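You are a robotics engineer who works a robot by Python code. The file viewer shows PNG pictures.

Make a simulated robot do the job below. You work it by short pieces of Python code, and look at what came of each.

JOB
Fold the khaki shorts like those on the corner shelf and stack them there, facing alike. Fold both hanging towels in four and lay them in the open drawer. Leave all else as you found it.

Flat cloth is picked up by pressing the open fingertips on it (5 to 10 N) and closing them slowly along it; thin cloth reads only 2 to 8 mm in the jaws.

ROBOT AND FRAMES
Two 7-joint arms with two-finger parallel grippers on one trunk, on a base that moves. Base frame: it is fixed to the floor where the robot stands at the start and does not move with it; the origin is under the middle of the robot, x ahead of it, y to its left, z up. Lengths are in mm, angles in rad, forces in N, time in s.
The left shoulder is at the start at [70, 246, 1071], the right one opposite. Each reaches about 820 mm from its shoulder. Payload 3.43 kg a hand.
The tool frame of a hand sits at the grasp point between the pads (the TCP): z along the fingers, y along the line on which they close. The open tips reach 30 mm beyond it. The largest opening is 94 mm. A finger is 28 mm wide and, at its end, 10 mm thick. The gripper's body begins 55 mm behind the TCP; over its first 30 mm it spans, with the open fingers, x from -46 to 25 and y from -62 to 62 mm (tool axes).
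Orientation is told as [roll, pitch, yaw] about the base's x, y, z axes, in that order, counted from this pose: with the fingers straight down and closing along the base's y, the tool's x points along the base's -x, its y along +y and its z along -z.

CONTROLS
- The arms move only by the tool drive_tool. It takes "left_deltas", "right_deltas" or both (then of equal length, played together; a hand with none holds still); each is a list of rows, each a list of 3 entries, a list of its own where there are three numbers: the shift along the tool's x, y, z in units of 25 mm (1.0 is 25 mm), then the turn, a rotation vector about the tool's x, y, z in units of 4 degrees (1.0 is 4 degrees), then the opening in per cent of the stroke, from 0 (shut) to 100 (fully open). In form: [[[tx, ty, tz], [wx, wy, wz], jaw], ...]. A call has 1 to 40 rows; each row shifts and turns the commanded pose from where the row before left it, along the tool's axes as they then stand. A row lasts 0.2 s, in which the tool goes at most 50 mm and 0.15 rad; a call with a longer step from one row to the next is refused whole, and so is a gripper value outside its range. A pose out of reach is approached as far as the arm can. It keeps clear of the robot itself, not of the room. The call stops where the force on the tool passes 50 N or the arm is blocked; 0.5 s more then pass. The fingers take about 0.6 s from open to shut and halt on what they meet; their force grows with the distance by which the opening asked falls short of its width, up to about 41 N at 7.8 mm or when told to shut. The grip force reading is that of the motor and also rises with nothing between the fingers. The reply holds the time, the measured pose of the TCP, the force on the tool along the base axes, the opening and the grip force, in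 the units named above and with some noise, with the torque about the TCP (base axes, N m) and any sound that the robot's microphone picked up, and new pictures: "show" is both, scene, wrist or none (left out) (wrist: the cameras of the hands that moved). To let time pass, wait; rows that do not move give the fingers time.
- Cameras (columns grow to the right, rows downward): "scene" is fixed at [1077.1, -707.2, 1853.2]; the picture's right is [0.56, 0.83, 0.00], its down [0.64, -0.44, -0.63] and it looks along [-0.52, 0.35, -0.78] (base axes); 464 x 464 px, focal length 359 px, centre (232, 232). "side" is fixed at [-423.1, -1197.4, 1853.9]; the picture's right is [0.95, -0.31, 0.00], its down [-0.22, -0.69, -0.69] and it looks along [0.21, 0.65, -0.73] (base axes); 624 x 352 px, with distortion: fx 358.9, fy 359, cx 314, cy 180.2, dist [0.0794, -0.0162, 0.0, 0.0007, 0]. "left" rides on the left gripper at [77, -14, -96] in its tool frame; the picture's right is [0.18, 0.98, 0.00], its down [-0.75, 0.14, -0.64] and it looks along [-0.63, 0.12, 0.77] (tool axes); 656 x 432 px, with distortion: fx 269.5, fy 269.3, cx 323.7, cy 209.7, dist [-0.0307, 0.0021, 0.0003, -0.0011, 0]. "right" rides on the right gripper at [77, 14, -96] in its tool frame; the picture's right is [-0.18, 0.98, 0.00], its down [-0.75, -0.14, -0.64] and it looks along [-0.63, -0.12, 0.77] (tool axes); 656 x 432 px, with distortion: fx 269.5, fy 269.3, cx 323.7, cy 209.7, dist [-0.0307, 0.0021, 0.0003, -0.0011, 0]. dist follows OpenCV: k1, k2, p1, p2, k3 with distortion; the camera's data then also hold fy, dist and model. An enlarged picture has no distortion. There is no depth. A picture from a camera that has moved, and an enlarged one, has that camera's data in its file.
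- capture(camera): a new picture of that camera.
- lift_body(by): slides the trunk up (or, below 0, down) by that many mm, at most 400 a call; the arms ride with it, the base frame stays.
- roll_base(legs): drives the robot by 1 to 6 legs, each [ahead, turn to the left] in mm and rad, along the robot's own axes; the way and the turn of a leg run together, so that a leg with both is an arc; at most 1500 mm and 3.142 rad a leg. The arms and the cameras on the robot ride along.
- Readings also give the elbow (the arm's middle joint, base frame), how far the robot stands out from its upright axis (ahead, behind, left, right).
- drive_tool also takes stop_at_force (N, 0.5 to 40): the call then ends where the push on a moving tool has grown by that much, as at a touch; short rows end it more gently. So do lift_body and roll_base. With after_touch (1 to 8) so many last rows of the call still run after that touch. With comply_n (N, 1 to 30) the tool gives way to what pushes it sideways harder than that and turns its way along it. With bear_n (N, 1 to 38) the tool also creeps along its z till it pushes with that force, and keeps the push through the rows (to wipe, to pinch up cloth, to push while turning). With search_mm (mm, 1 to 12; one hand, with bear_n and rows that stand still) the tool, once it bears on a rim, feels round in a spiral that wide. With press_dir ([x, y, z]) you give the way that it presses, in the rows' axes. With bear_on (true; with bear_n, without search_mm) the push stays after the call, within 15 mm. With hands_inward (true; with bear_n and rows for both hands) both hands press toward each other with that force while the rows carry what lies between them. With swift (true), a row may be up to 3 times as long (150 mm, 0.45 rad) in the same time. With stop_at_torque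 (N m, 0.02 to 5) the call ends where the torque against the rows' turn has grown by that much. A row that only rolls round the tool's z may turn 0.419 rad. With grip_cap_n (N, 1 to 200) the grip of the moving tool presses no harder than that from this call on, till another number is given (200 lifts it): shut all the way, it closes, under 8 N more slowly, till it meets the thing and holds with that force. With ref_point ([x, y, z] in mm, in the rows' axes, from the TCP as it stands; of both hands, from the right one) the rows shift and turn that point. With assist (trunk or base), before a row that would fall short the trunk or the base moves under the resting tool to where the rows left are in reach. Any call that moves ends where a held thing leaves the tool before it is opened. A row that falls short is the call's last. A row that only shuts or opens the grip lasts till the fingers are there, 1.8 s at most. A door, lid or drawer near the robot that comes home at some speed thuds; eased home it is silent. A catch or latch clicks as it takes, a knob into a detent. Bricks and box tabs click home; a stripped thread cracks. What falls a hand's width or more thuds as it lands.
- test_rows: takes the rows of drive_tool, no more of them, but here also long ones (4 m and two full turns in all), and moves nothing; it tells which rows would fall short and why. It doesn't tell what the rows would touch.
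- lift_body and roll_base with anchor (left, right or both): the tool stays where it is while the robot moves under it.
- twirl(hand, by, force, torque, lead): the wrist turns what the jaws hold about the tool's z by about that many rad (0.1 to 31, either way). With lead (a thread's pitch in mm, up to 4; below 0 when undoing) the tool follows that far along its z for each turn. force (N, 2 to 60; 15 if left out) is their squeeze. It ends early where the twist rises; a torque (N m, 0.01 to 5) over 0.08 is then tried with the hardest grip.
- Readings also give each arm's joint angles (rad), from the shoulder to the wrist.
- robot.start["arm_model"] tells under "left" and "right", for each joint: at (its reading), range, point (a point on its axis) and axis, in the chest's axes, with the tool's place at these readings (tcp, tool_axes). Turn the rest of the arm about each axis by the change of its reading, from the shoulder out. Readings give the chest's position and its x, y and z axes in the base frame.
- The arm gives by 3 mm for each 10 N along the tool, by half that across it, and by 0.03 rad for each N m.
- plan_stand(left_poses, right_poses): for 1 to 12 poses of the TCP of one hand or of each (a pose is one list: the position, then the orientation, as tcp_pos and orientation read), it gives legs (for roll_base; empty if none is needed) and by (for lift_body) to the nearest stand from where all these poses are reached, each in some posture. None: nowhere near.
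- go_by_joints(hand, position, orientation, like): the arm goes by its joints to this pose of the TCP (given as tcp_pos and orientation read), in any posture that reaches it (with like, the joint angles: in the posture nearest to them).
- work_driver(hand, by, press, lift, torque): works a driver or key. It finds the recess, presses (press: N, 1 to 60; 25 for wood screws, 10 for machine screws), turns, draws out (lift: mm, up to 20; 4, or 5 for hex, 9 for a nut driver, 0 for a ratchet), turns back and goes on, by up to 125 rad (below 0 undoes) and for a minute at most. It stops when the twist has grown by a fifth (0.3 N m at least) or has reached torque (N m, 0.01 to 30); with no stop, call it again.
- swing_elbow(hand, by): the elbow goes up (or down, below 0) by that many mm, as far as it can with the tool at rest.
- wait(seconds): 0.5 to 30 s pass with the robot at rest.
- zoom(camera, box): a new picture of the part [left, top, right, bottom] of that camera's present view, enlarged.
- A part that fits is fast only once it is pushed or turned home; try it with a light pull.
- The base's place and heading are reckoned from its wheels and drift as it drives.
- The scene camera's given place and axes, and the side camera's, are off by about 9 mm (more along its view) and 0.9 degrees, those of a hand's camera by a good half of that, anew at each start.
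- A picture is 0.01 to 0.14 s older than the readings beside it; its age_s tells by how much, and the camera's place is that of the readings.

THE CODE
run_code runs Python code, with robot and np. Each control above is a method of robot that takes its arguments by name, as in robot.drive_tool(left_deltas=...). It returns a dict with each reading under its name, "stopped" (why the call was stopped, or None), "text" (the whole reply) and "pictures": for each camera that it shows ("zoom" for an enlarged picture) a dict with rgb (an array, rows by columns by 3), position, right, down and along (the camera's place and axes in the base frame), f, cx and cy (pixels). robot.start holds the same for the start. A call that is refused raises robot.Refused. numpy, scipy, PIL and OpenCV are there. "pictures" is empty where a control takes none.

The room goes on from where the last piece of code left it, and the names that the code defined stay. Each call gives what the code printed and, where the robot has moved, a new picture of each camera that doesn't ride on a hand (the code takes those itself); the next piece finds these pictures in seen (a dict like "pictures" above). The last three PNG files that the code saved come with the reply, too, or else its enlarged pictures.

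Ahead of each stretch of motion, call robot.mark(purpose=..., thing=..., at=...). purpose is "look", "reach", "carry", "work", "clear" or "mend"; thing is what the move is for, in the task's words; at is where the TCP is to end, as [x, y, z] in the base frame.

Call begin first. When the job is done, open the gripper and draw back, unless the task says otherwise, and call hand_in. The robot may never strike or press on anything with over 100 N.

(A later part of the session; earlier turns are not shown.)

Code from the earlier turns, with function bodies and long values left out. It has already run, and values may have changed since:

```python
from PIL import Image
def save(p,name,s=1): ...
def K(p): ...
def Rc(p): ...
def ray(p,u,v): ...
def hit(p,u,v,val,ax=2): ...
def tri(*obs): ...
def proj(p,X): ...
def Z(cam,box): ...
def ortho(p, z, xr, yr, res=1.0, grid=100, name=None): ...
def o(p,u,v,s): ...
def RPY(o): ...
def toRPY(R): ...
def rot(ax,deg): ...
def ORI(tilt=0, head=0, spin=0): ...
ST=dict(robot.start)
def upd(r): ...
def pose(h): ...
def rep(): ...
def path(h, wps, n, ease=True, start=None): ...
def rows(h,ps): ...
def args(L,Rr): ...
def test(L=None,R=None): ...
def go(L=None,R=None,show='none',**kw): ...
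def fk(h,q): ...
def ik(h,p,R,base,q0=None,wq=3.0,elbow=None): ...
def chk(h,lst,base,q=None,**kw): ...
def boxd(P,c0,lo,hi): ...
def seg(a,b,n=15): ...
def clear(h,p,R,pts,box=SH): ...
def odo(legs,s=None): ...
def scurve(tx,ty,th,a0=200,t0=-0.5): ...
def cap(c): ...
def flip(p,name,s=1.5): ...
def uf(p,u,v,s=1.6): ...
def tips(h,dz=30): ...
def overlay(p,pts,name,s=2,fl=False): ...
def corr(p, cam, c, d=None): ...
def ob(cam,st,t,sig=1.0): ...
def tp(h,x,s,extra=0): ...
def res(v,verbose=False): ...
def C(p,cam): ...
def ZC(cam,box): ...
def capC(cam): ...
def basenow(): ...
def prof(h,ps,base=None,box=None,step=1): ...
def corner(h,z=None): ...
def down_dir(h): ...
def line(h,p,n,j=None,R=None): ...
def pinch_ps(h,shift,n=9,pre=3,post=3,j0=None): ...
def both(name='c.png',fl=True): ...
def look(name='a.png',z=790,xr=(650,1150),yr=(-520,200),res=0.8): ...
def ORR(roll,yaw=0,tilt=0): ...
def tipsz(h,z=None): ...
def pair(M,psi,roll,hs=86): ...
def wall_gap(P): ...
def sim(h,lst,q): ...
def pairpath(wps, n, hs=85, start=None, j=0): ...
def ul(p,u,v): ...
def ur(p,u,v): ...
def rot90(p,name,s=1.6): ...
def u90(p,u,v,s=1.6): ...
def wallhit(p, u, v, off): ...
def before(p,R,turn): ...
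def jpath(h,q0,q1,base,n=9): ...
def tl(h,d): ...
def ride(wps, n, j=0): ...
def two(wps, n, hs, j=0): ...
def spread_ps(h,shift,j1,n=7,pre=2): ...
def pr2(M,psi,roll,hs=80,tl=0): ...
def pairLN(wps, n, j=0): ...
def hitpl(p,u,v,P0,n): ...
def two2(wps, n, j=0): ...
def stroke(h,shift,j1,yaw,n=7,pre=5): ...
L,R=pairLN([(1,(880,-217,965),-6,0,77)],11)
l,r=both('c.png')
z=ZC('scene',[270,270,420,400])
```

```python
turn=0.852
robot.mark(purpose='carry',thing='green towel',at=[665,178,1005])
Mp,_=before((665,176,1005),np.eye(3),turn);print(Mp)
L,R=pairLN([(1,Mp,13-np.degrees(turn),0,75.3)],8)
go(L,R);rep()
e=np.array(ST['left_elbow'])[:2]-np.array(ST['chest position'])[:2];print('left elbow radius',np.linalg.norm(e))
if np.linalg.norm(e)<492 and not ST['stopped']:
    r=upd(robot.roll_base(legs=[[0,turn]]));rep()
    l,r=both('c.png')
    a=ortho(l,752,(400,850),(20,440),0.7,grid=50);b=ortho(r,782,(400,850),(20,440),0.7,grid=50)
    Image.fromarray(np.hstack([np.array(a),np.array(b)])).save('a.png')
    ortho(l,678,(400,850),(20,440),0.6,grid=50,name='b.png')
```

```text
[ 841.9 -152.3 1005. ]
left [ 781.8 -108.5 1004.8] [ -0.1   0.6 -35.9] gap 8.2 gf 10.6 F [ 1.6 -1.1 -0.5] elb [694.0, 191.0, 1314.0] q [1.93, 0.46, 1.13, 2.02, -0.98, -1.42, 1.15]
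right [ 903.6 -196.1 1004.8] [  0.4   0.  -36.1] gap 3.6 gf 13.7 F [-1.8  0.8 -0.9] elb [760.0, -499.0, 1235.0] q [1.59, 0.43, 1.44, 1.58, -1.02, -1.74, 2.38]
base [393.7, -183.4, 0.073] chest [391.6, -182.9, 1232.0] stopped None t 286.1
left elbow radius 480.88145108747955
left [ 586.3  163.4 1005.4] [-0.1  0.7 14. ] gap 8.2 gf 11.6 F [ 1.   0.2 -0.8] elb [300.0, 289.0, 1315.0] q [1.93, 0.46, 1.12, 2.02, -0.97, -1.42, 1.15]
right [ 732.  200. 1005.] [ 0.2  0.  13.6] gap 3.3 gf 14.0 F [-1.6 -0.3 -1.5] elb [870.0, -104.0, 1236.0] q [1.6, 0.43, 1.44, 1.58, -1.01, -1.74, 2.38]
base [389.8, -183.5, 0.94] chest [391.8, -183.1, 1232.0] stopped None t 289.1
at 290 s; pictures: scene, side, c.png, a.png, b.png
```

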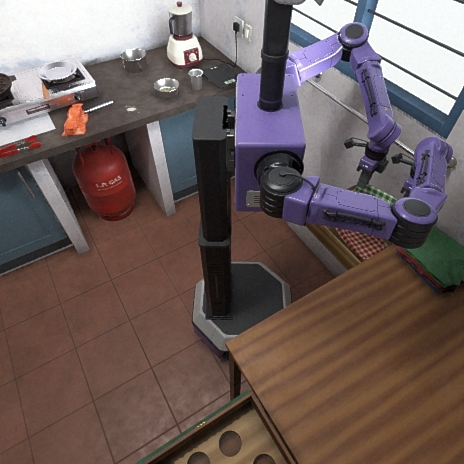

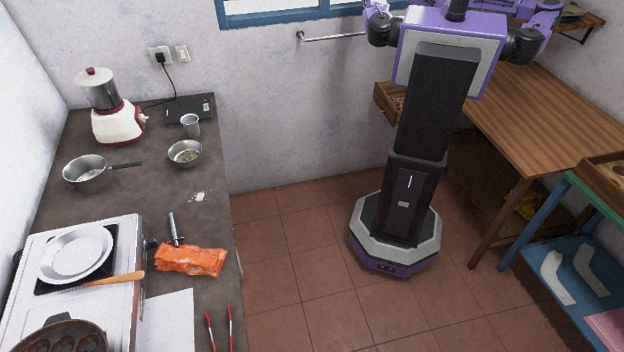

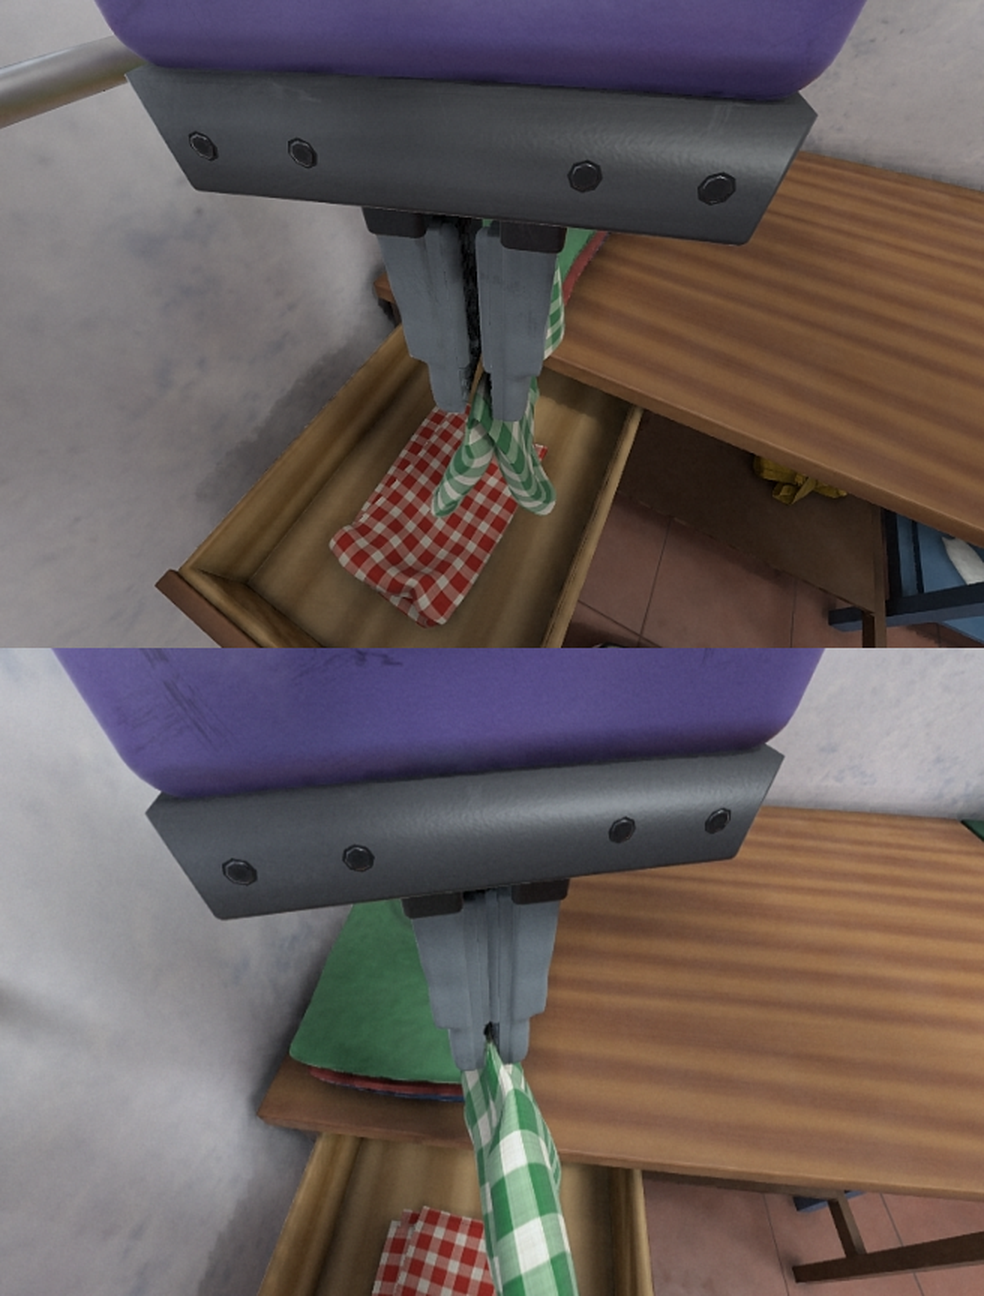

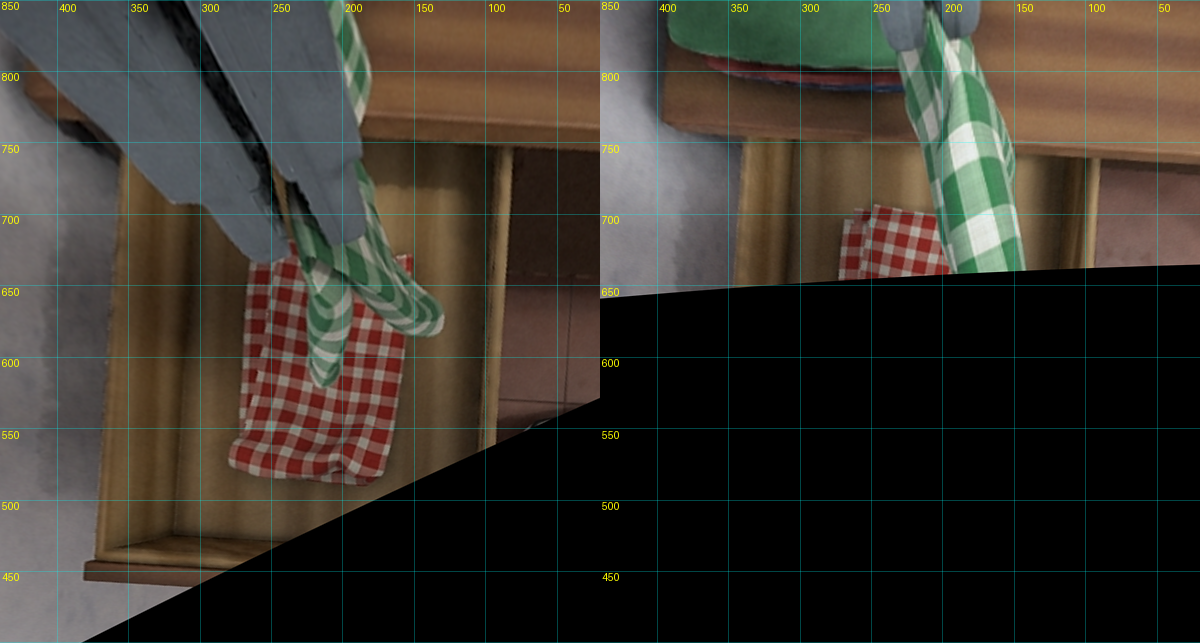

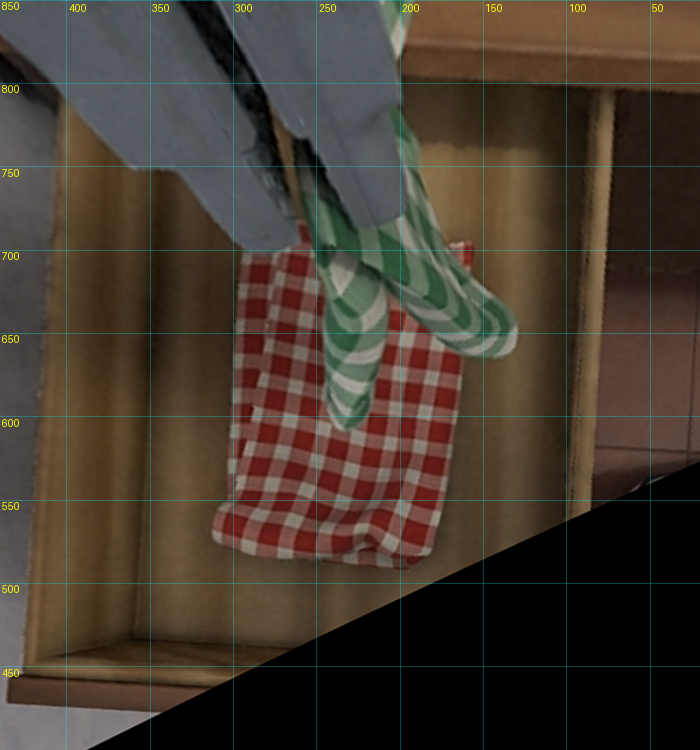

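```python
robot.mark(purpose='carry',thing='green towel',at=[611,302,843])
L,R=pairLN([(0.33,(620,222,980),-2,8,75.3),(0.68,(611,260,898),-4,22,75.3),(1,(611,302,843),-4,32,75.3)],12)
go(L,R);rep()
l,r=both('c.png')
z=ZC('scene',[290,170,420,300]);save(z,'b.png',1.5)
```

```text
left [536.3 307.4 843. ] [32.   0.1 -4. ] gap 8.2 gf 11.8 F [1.6 0.8 0.1] elb [296.0, 303.0, 1226.0] q [1.62, 0.49, 0.82, 1.88, -1.93, -1.4, 1.12]
right [685.6 296.5 843.4] [31.8 -0.1 -4. ] gap 3.3 gf 13.4 F [-1.1  0.1 -0.3] elb [825.0, -76.0, 1135.0] q [1.25, 0.24, 1.31, 1.37, -2.05, -0.93, 2.73]
base [389.8, -183.5, 0.938] chest [391.4, -182.9, 1231.9] stopped None t 293.2
at 294 s; pictures: scene, side, c.png, b.png
```

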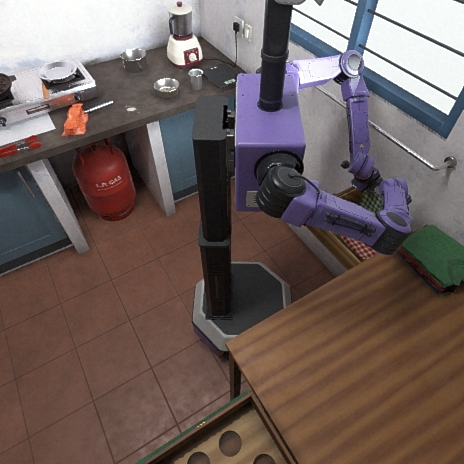

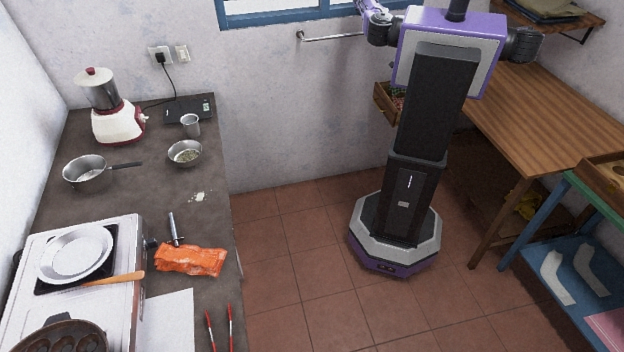

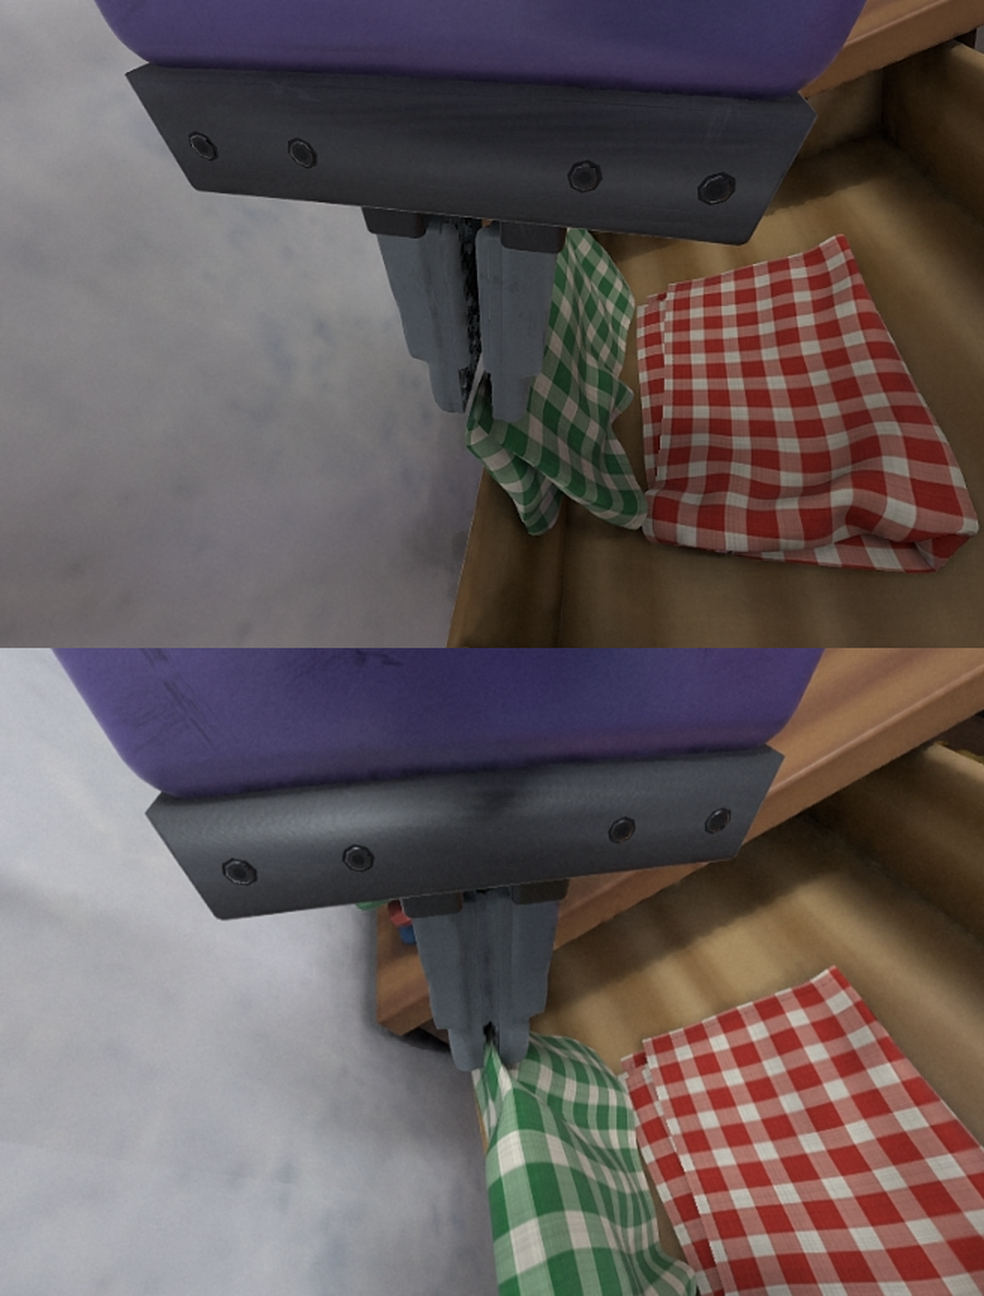

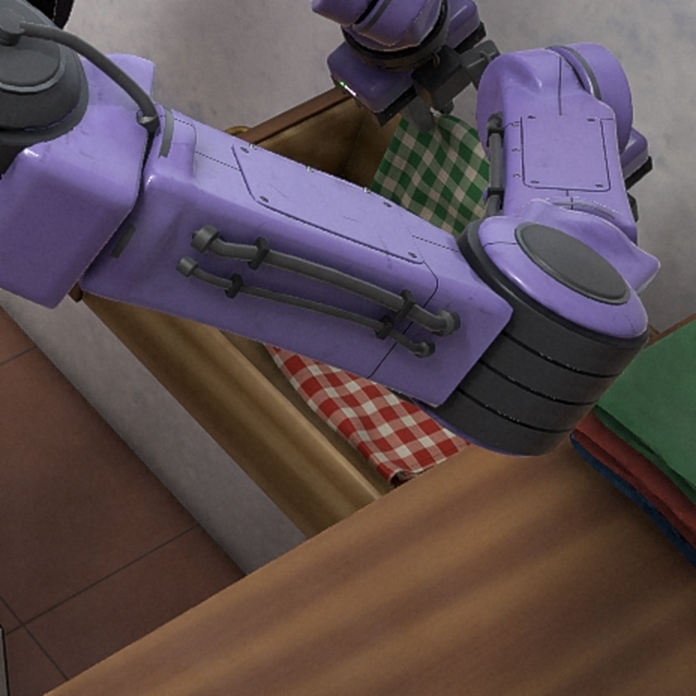

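```python
print('red far fold corner',tri(ul(l,842,234),ur(r,834,966)))
print('red top corner',tri(ul(l,667,285),ur(r,643,1040)),'red low corner',tri(ul(l,638,305),ur(r,622,1075)))
print('green hem far',tri(ul(l,585,230),ur(r,590,1046)),'green pleat',tri(ul(l,633,393),ur(r,697,1272)),'bulge',tri(ul(l,635,300),ur(r,636,1115)))
for z in (685,695,705):print(z,hit(*ul(l,640,527),z).round(),hit(*ul(l,540,534),z).round(),hit(*ul(l,645,510),z).round())
z1=ZC('left',[0,60,330,280]);Image.fromarray(z1['rgb'][::-1,::-1]).resize((1180,778)).save('a.png')
```

```text
red far fold corner (array([707.7, 158.9, 677.4]), [0.3, 0.3])
red top corner (array([728.4, 272.5, 662.8]), [1.6, 1.6]) red low corner (array([711.3, 296.6, 666.8]), [2.5, 2.5])
green hem far (array([686.7, 295.4, 769.4]), [7.8, 7.8]) green pleat (array([601.6, 300.7, 702.2]), [1.8, 1.8]) bulge (array([670.9, 291.3, 710.8]), [0.1, 0.1])
685 [530. 311. 685.] [529. 370. 685.] [538. 308. 685.]
695 [526. 308. 695.] [526. 365. 695.] [535. 305. 695.]
705 [523. 306. 705.] [522. 360. 705.] [531. 302. 705.]
at 294 s; pictures: a.png
```

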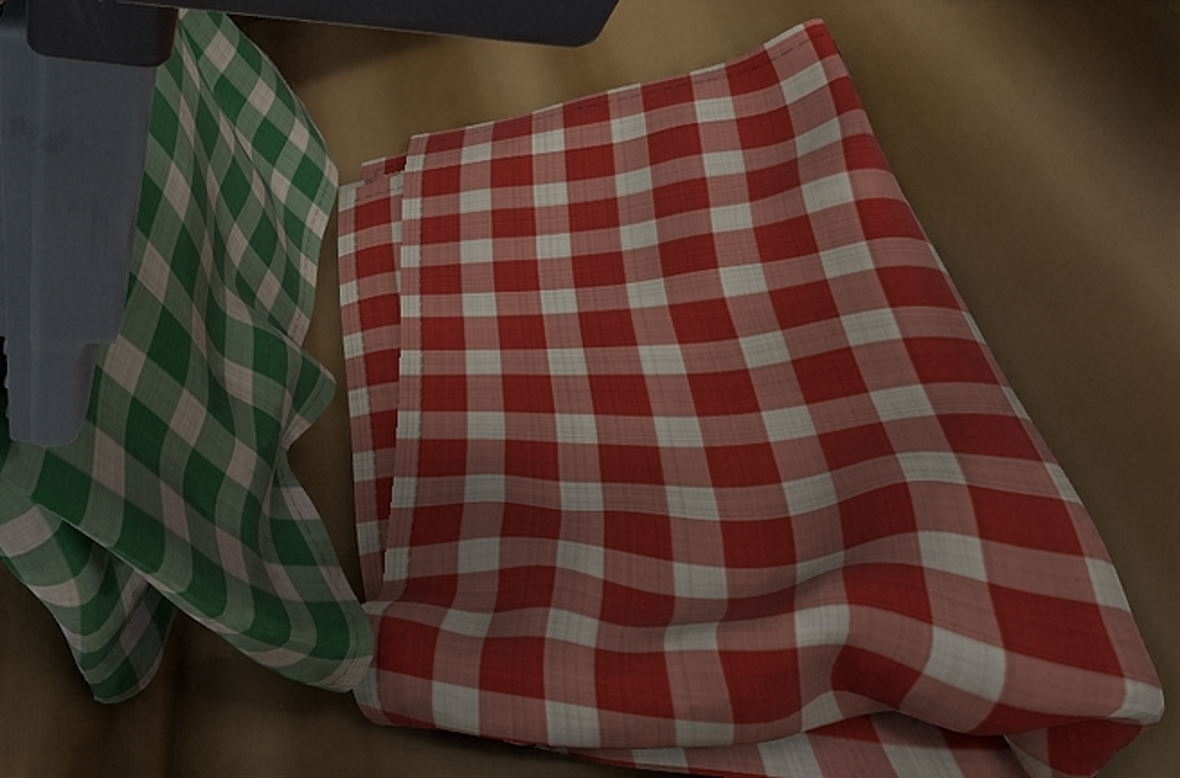

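```python
robot.mark(purpose='carry',thing='green towel',at=[606,226,781])
L,R=pairLN([(0.28,(611,299,812),-4,32,75.3),(0.62,(609,263,801),-4,31,75.3),(1,(606,226,781),-4,27,75.3)],11)
go(L,R);rep()
l,r=both('c.png')
```

```text
left [531.4 231.1 780.7] [27.1 -0.2 -4.1] gap 8.2 gf 11.5 F [ 1.6  1.5 -0.1] elb [328.0, 289.0, 1181.0] q [1.46, 0.36, 0.8, 1.85, -1.98, -1.4, 1.29]
right [681.6 221.4 780.3] [27.4  0.3 -3.9] gap 3.3 gf 13.6 F [-1.3 -0.1  0. ] elb [841.0, -110.0, 1110.0] q [1.16, 0.36, 1.24, 1.51, -2.18, -0.93, 2.84]
base [389.8, -183.5, 0.938] chest [391.5, -182.8, 1231.3] stopped None t 296.5
at 297 s; pictures: scene, side, c.png
```

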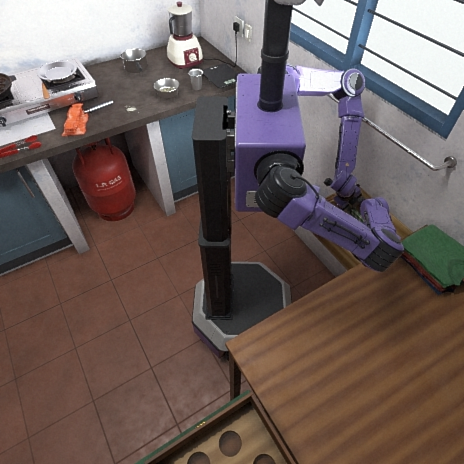

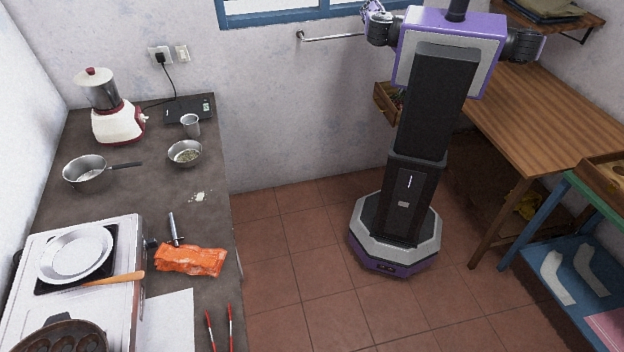

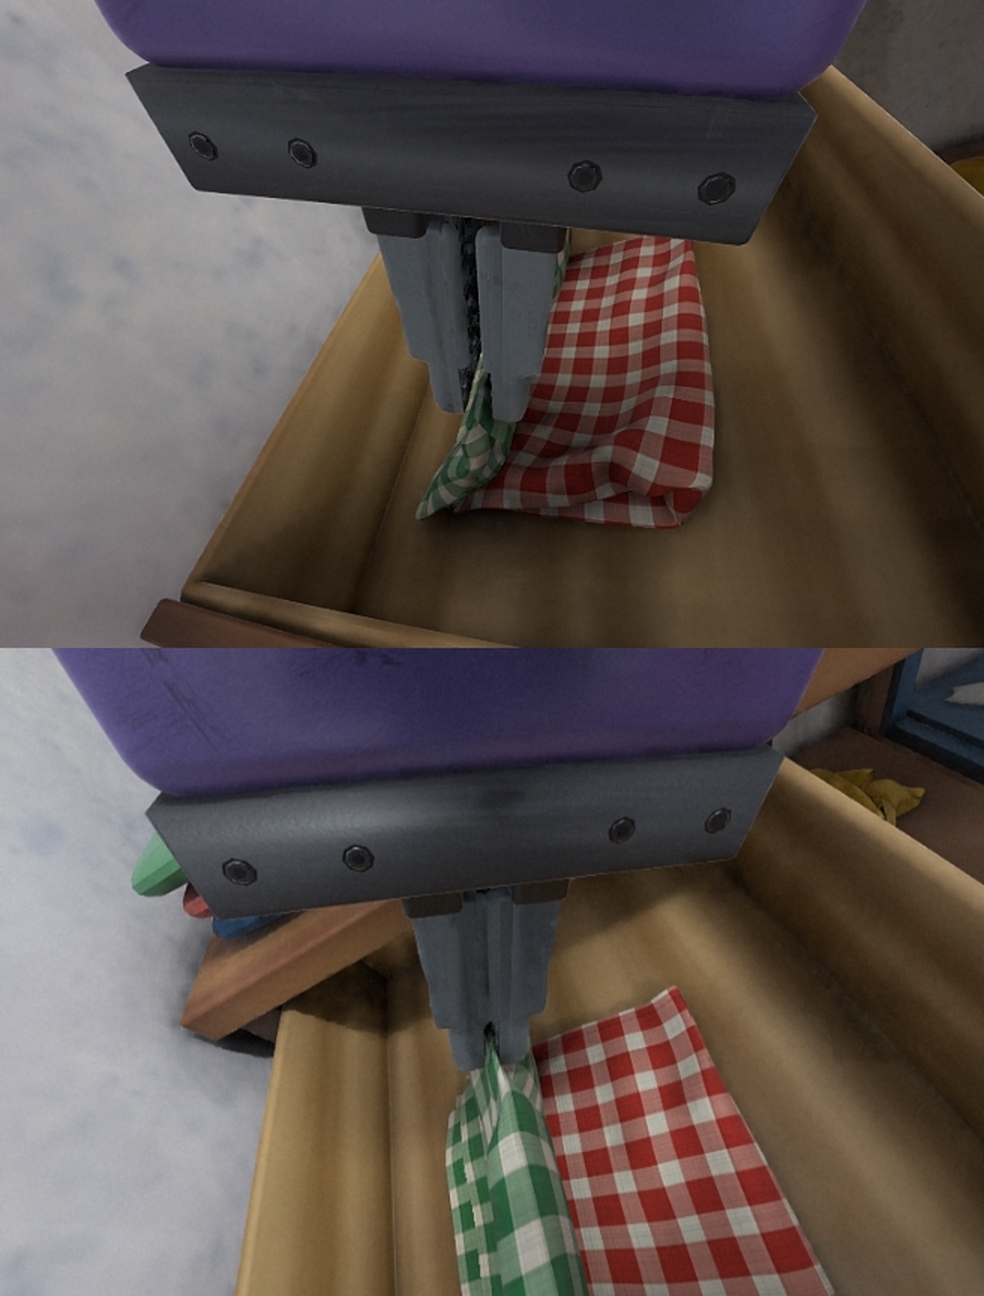

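```python
robot.mark(purpose='carry',thing='green towel',at=[603,184,718])
L,R=pairLN([(0.5,(604,200,753),-4,24,75.3),(1,(603,184,718),-4,20,75.3)],7)
go(L,R,stop_at_force=6);rep()
l,r=both('c.png')
```

```text
left [527.6 189.2 718.7] [20.1 -0.1 -3.9] gap 8.2 gf 12.1 F [2.  1.1 0.1] elb [338.0, 272.0, 1136.0] q [1.29, 0.3, 0.81, 1.71, -2.03, -1.26, 1.25]
right [678.  178.5 718.9] [19.7 -0.1 -4.2] gap 3.3 gf 13.6 F [-0.6  0.  -0.8] elb [829.0, -115.0, 1087.0] q [1.07, 0.33, 1.19, 1.42, -2.13, -0.92, 2.79]
base [389.8, -183.5, 0.938] chest [391.5, -183.0, 1232.4] stopped None t 300.3
at 300 s; pictures: scene, side, c.png
```

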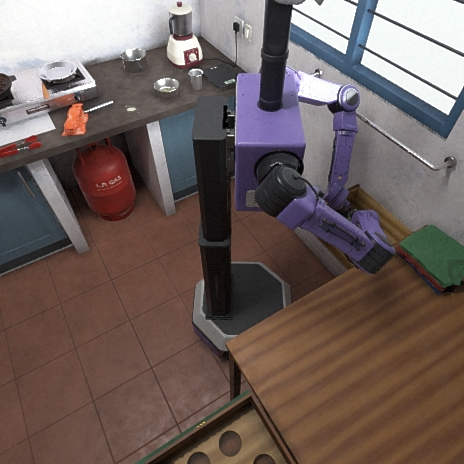

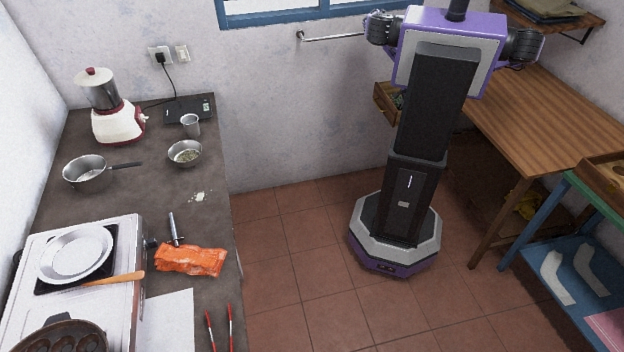

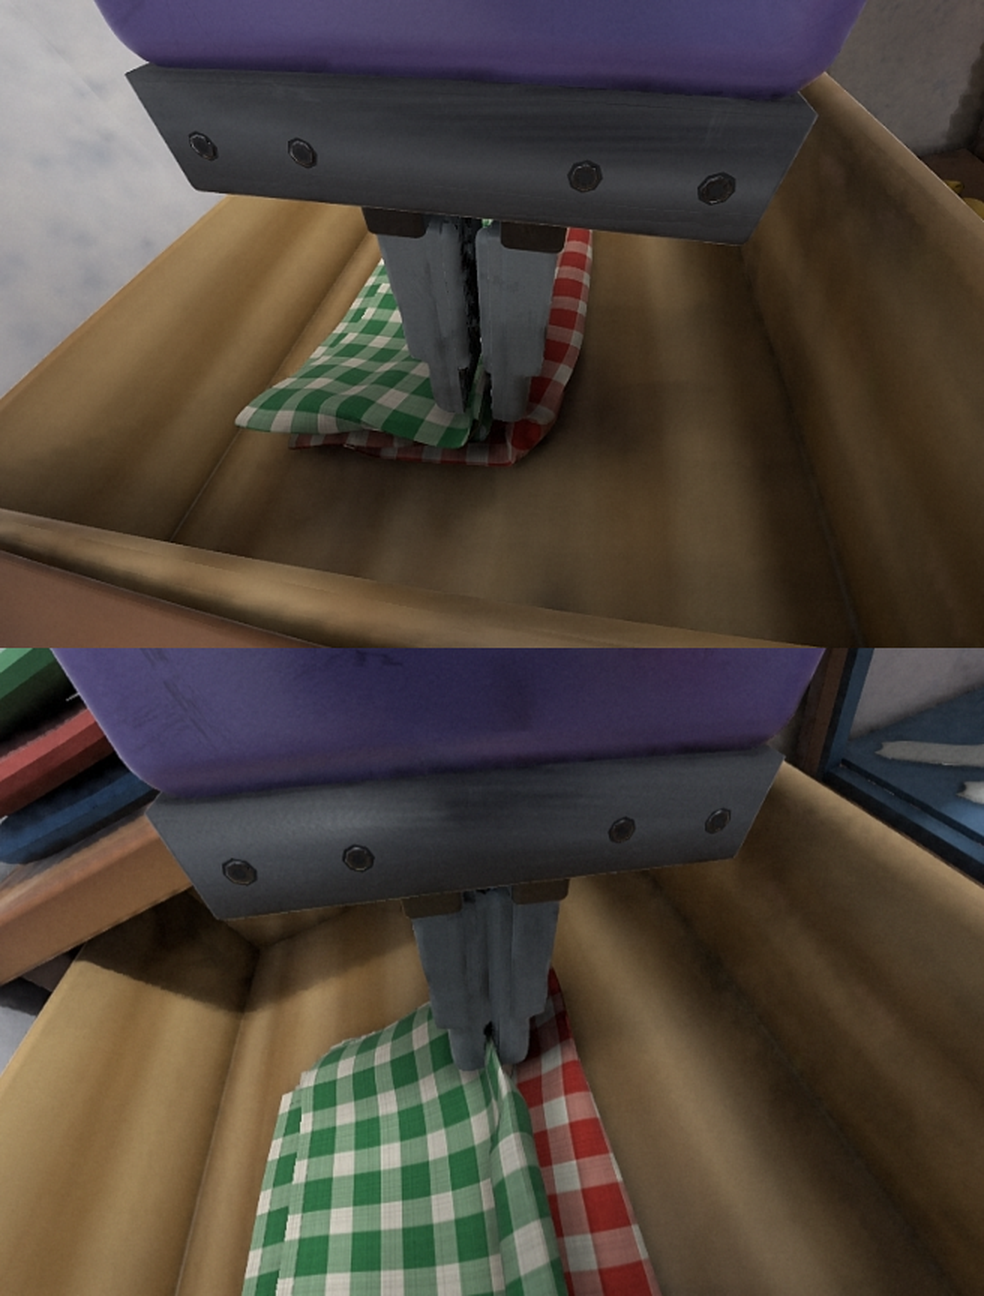

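```python
robot.mark(purpose='clear',thing='green towel',at=[595,165,850])
out={}
for h in('left','right'):
    p,Q=pose(h)
    ps=[(p+np.array([0,-2,2]),Q,18.),(p+np.array([0,-5,6]),Q,30.),(p+np.array([0,-9,12]),Q,36.)]
    ps+=path(h,[(0.3,p+np.array([-1,-18,44]),Q,40),(1,p+np.array([-8,-18,130]),ORR(10,-4),55)],7,start=ps[-1])
    out[h]=ps
go(out['left'],out['right']);rep()
l,r=both('c.png')
a=ortho(l,684,(430,780),(70,400),0.6,grid=50);b=ortho(r,684,(430,780),(70,400),0.6,grid=50)
Image.fromarray(np.hstack([np.array(a),np.array(b)])).save('a.png')
z1=ZC('left',[230,50,460,250]);Image.fromarray(z1['rgb'][::-1,::-1]).resize((int(z1['rgb'].shape[1]*1.7),int(z1['rgb'].shape[0]*1.7))).save('b.png')
```

```text
left [520.  171.6 848.8] [ 9.9  0.1 -4. ] gap 50.2 gf 0.0 F [0.8 0.9 0. ] elb [291.0, 304.0, 1220.0] q [1.6, 0.51, 0.92, 2.09, -1.68, -1.33, 1.1]
right [670.2 160.2 848.3] [10.  -0.2 -4. ] gap 50.5 gf 0.0 F [-0.6 -0.1 -0.9] elb [866.0, -113.0, 1161.0] q [1.35, 0.43, 1.25, 1.76, -1.65, -1.3, 2.85]
base [389.8, -183.5, 0.938] chest [391.4, -182.9, 1231.1] stopped None t 303.1
at 303 s; pictures: scene, side, c.png, a.png, b.png
```

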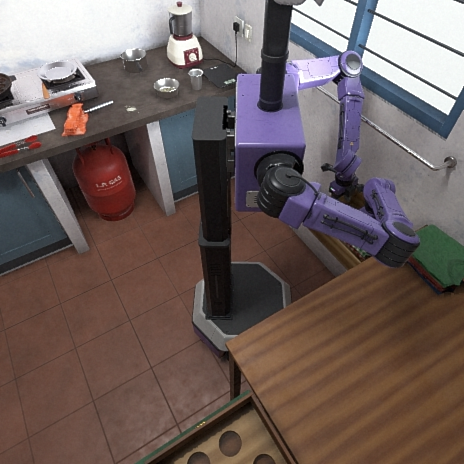

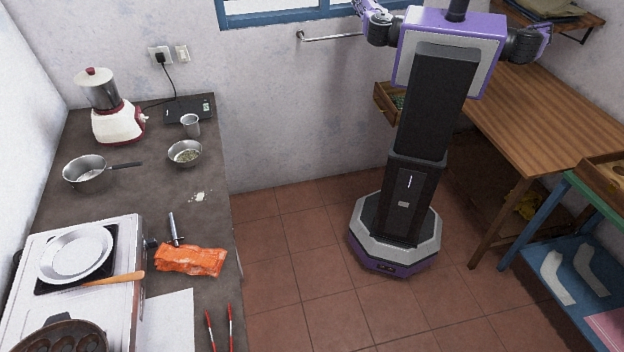

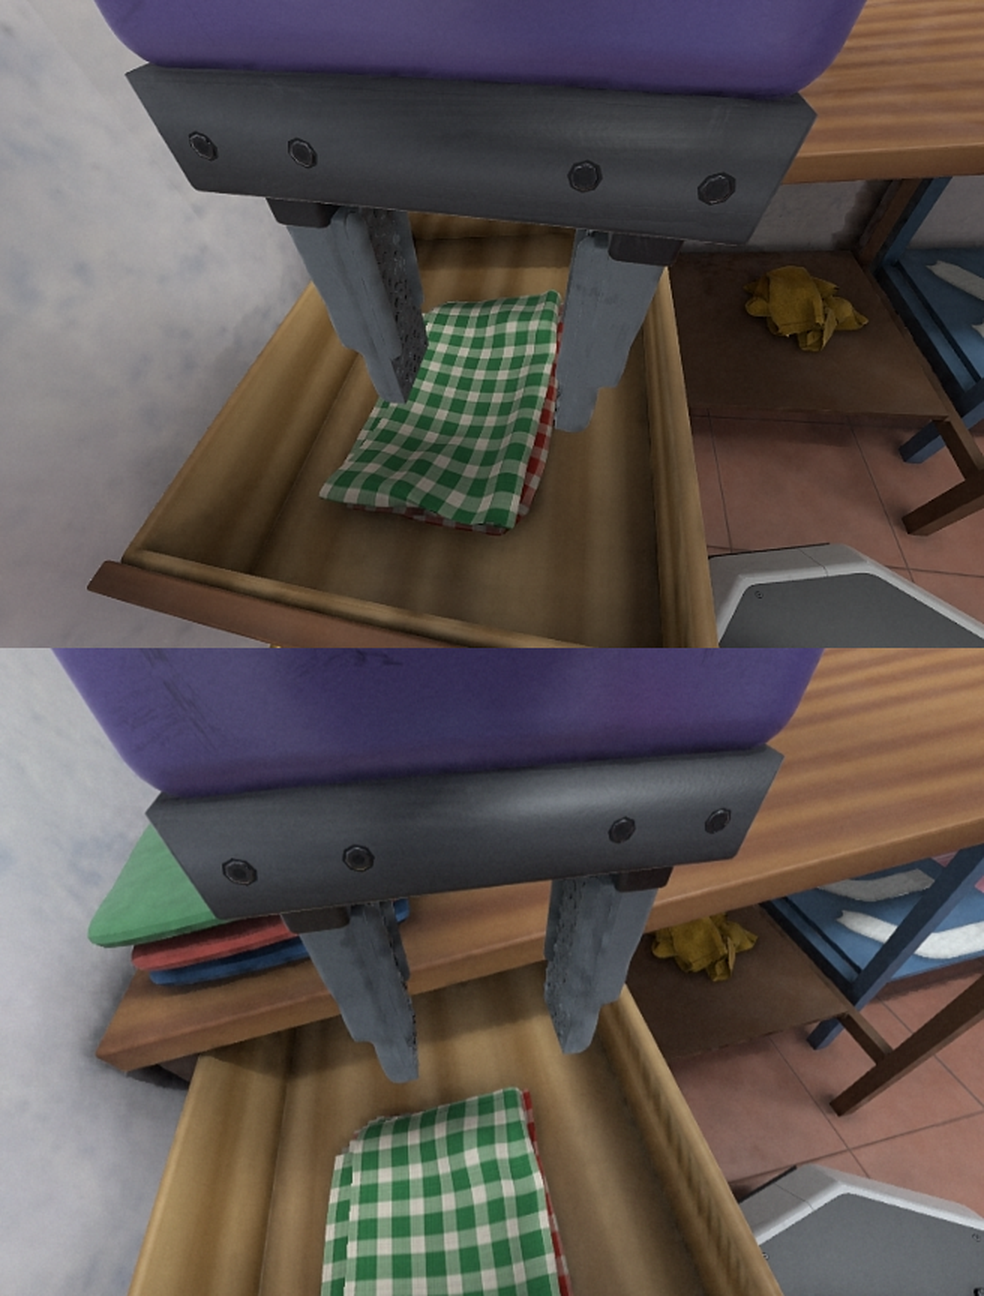

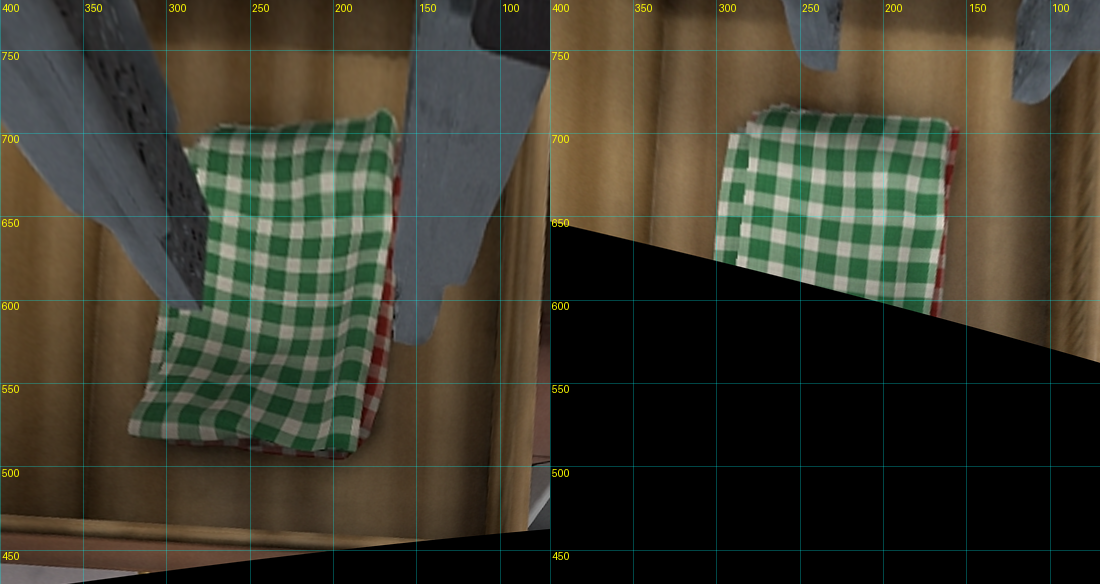

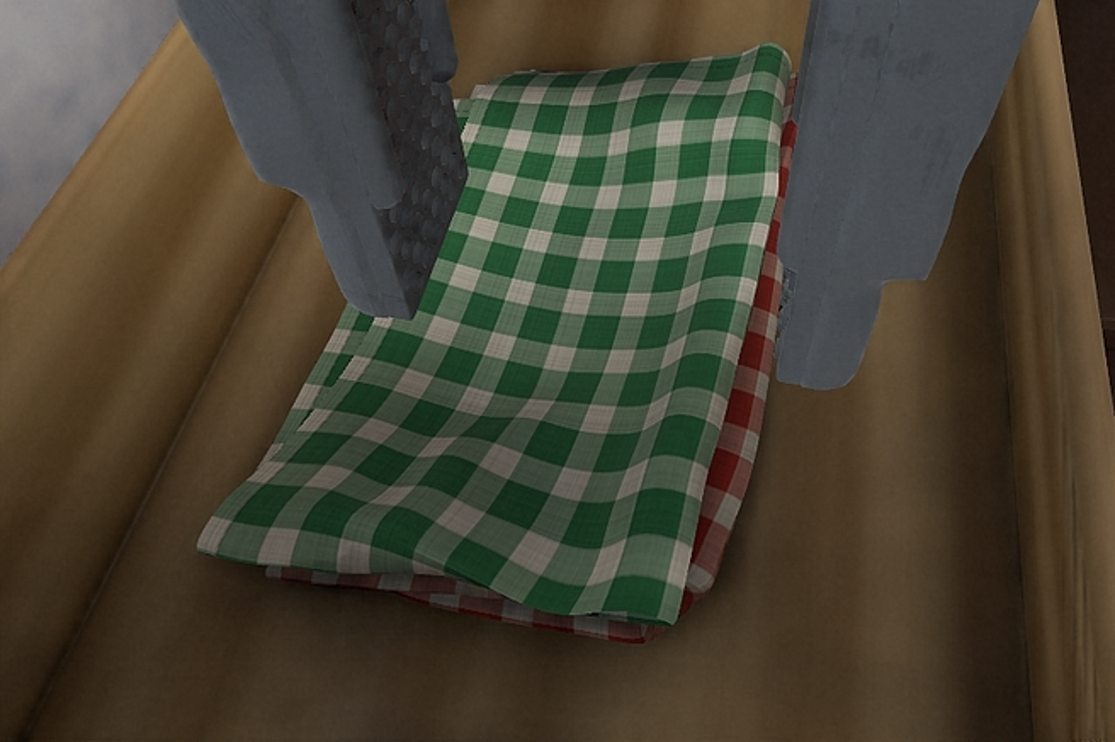

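```python
z1=ZC('left',[300,55,460,145]);A1=z1['rgb'][::-1,::-1]
z2=ZC('right',[270,0,460,150]);A2=z2['rgb'][::-1,::-1]
def br(a,g=1.8): return np.clip((a/255.)**(1/1.3)*g*200,0,255).astype('uint8')
Image.fromarray(br(A1,1.9)).resize((A1.shape[1]*2,A1.shape[0]*2),Image.LANCZOS).save('a.png')
Image.fromarray(A2).resize((int(A2.shape[1]*1.6),int(A2.shape[0]*1.6)),Image.LANCZOS).save('b.png')
z3=ZC('side',[480,0,620,70]);save(z3,'c.png',1.8)
print(tri(ul(l,553,291),ur(r,515,1089)))
```

```text
(array([700.9, 165.2, 694.9]), [2.4, 2.4])
at 303 s; pictures: a.png, b.png, c.png
```

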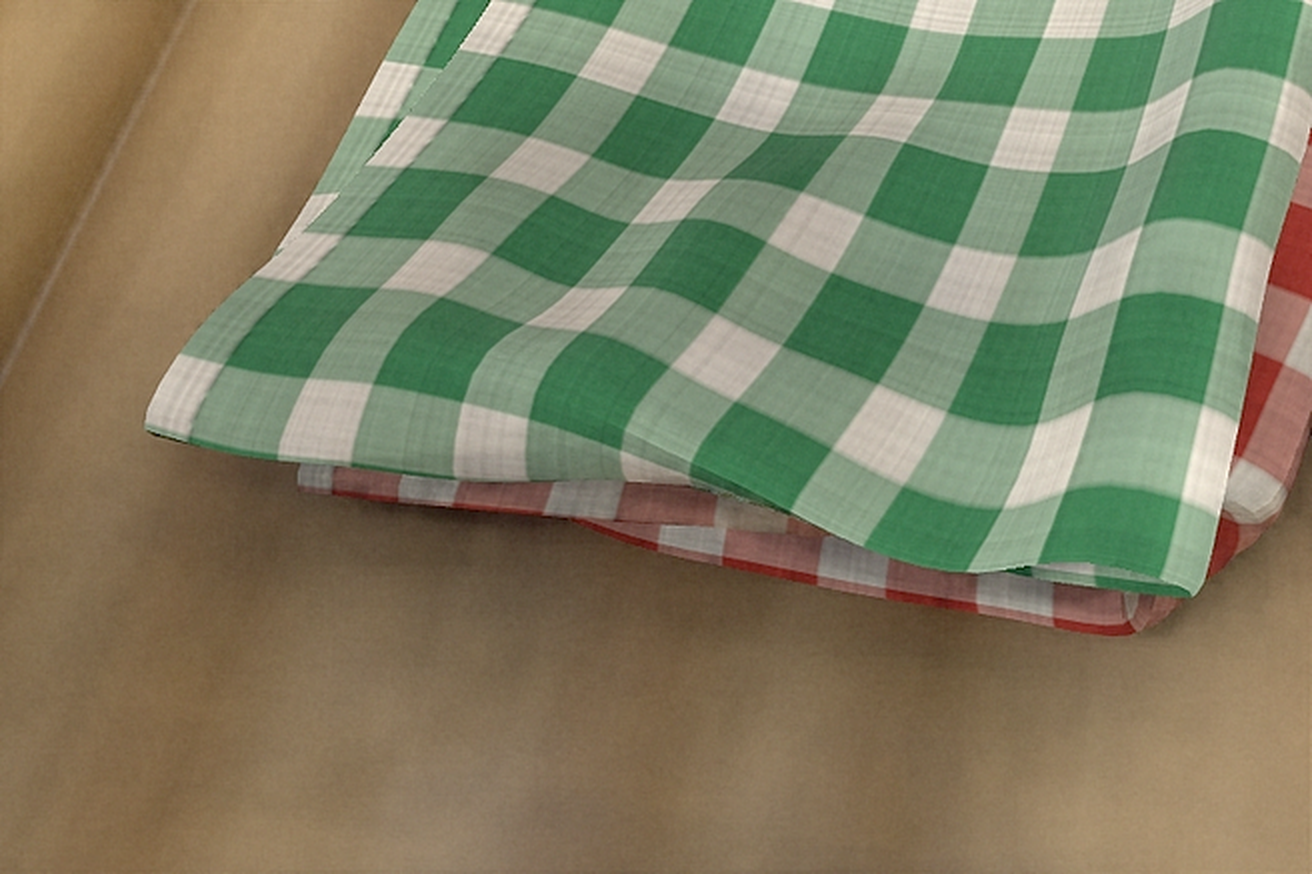

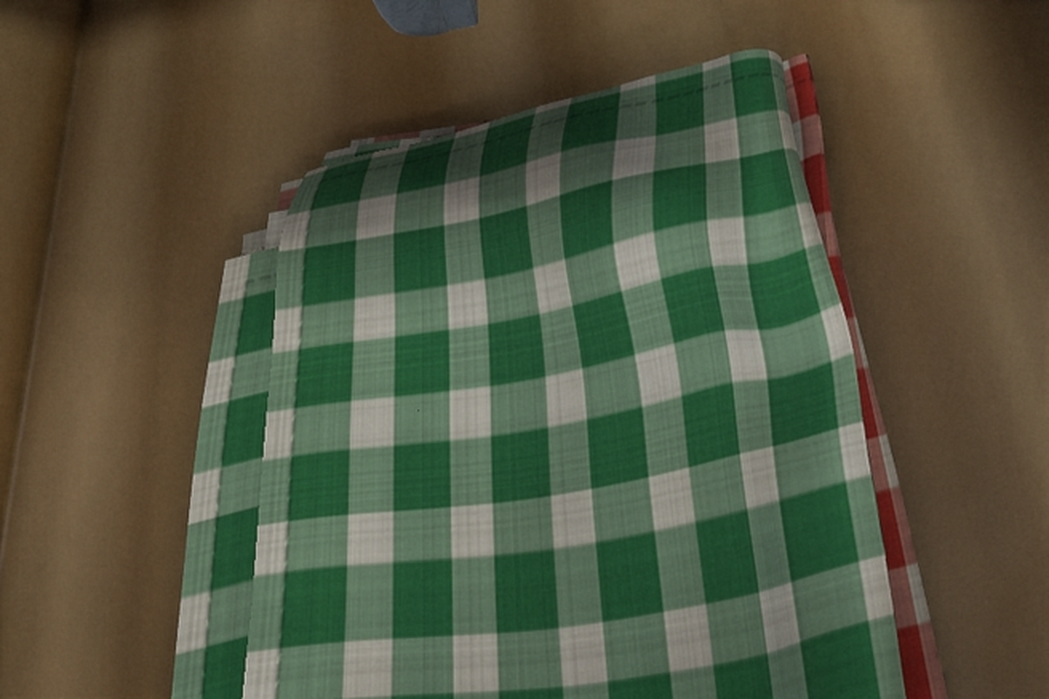

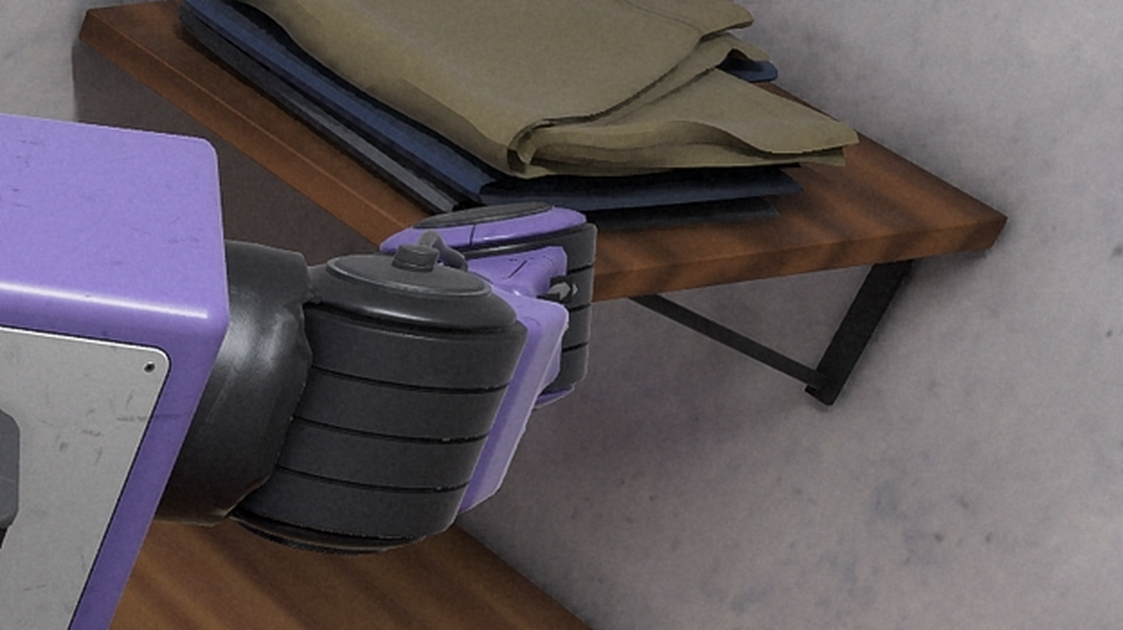

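```python
L=path('left',[(1,(540,130,1010),ORR(0,8),80)],8);R=path('right',[(1,(715,95,1010),ORR(0,8),80)],8)
r=test(L,R)
for h,ps in(('left',L),('right',R)): sim(h,[((p,Q),basenow()) for p,Q,j in ps[3::4]],ST[h+'_joint angles'])
if 'every row' in r['text']:
    robot.mark(purpose='clear',thing='towels in the open drawer',at=[628,112,1010])
    go(L,R);rep()
    l,r=both('c.png')
    z=ZC('scene',[290,170,420,300]);save(z,'b.png',1.8)
    s0=robot.start['pictures'];a=np.hstack([s0['scene']['rgb'],cap('scene')['rgb']]);b=np.hstack([s0['side']['rgb'],cap('side')['rgb']])
    im=Image.new('RGB',(1248,464+352+160));im.paste(Image.fromarray(a.astype('uint8')).resize((1248,624)),(0,0));im.paste(Image.fromarray(b.astype('uint8')),(0,624));im.save('a.png')
```

```text
left_deltas max step 25.6 mm 2.4 deg
right_deltas max step 27.5 mm 2.4 deg
every row is in reach
l [530. 151. 929.] err 0 [1.76, 0.56, 1.03, 2.21, -1.37, -1.4, 1.16] elb [ 281.  304. 1266.] [442. 425. 435. 602.] wall 65
l [ 540.  130. 1010.] err 0 [1.92, 0.58, 1.17, 2.24, -1.04, -1.46, 1.21] elb [ 270.  298. 1308.] [442. 425. 425. 618.] wall 73
r [693. 128. 929.] err 0 [1.52, 0.57, 1.3, 1.94, -1.36, -1.48, 2.74] elb [ 891. -143. 1210.] [144. 262. 272. 127.] wall 226
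r [ 715.   95. 1010.] err 0 [1.7, 0.7, 1.35, 2.04, -1.04, -1.68, 2.64] elb [ 905. -176. 1255.] [171. 253. 247. 154.] wall 241
left [ 540.4  130.3 1009.4] [0.  0.2 7.8] gap 76.2 gf 0.1 F [ 0.   0.4 -0.5] elb [270.0, 297.0, 1308.0] q [1.92, 0.57, 1.17, 2.24, -1.04, -1.46, 1.2]
right [ 715.3   94.9 1009.1] [0.4 0.1 7.9] gap 73.6 gf 0.1 F [-0.4 -0.1 -1.5] elb [906.0, -178.0, 1253.0] q [1.69, 0.71, 1.35, 2.05, -1.05, -1.68, 2.65]
base [389.8, -183.5, 0.938] chest [391.5, -182.9, 1231.8] stopped None t 305.4
at 305 s; pictures: scene, side, c.png, b.png, a.png
```

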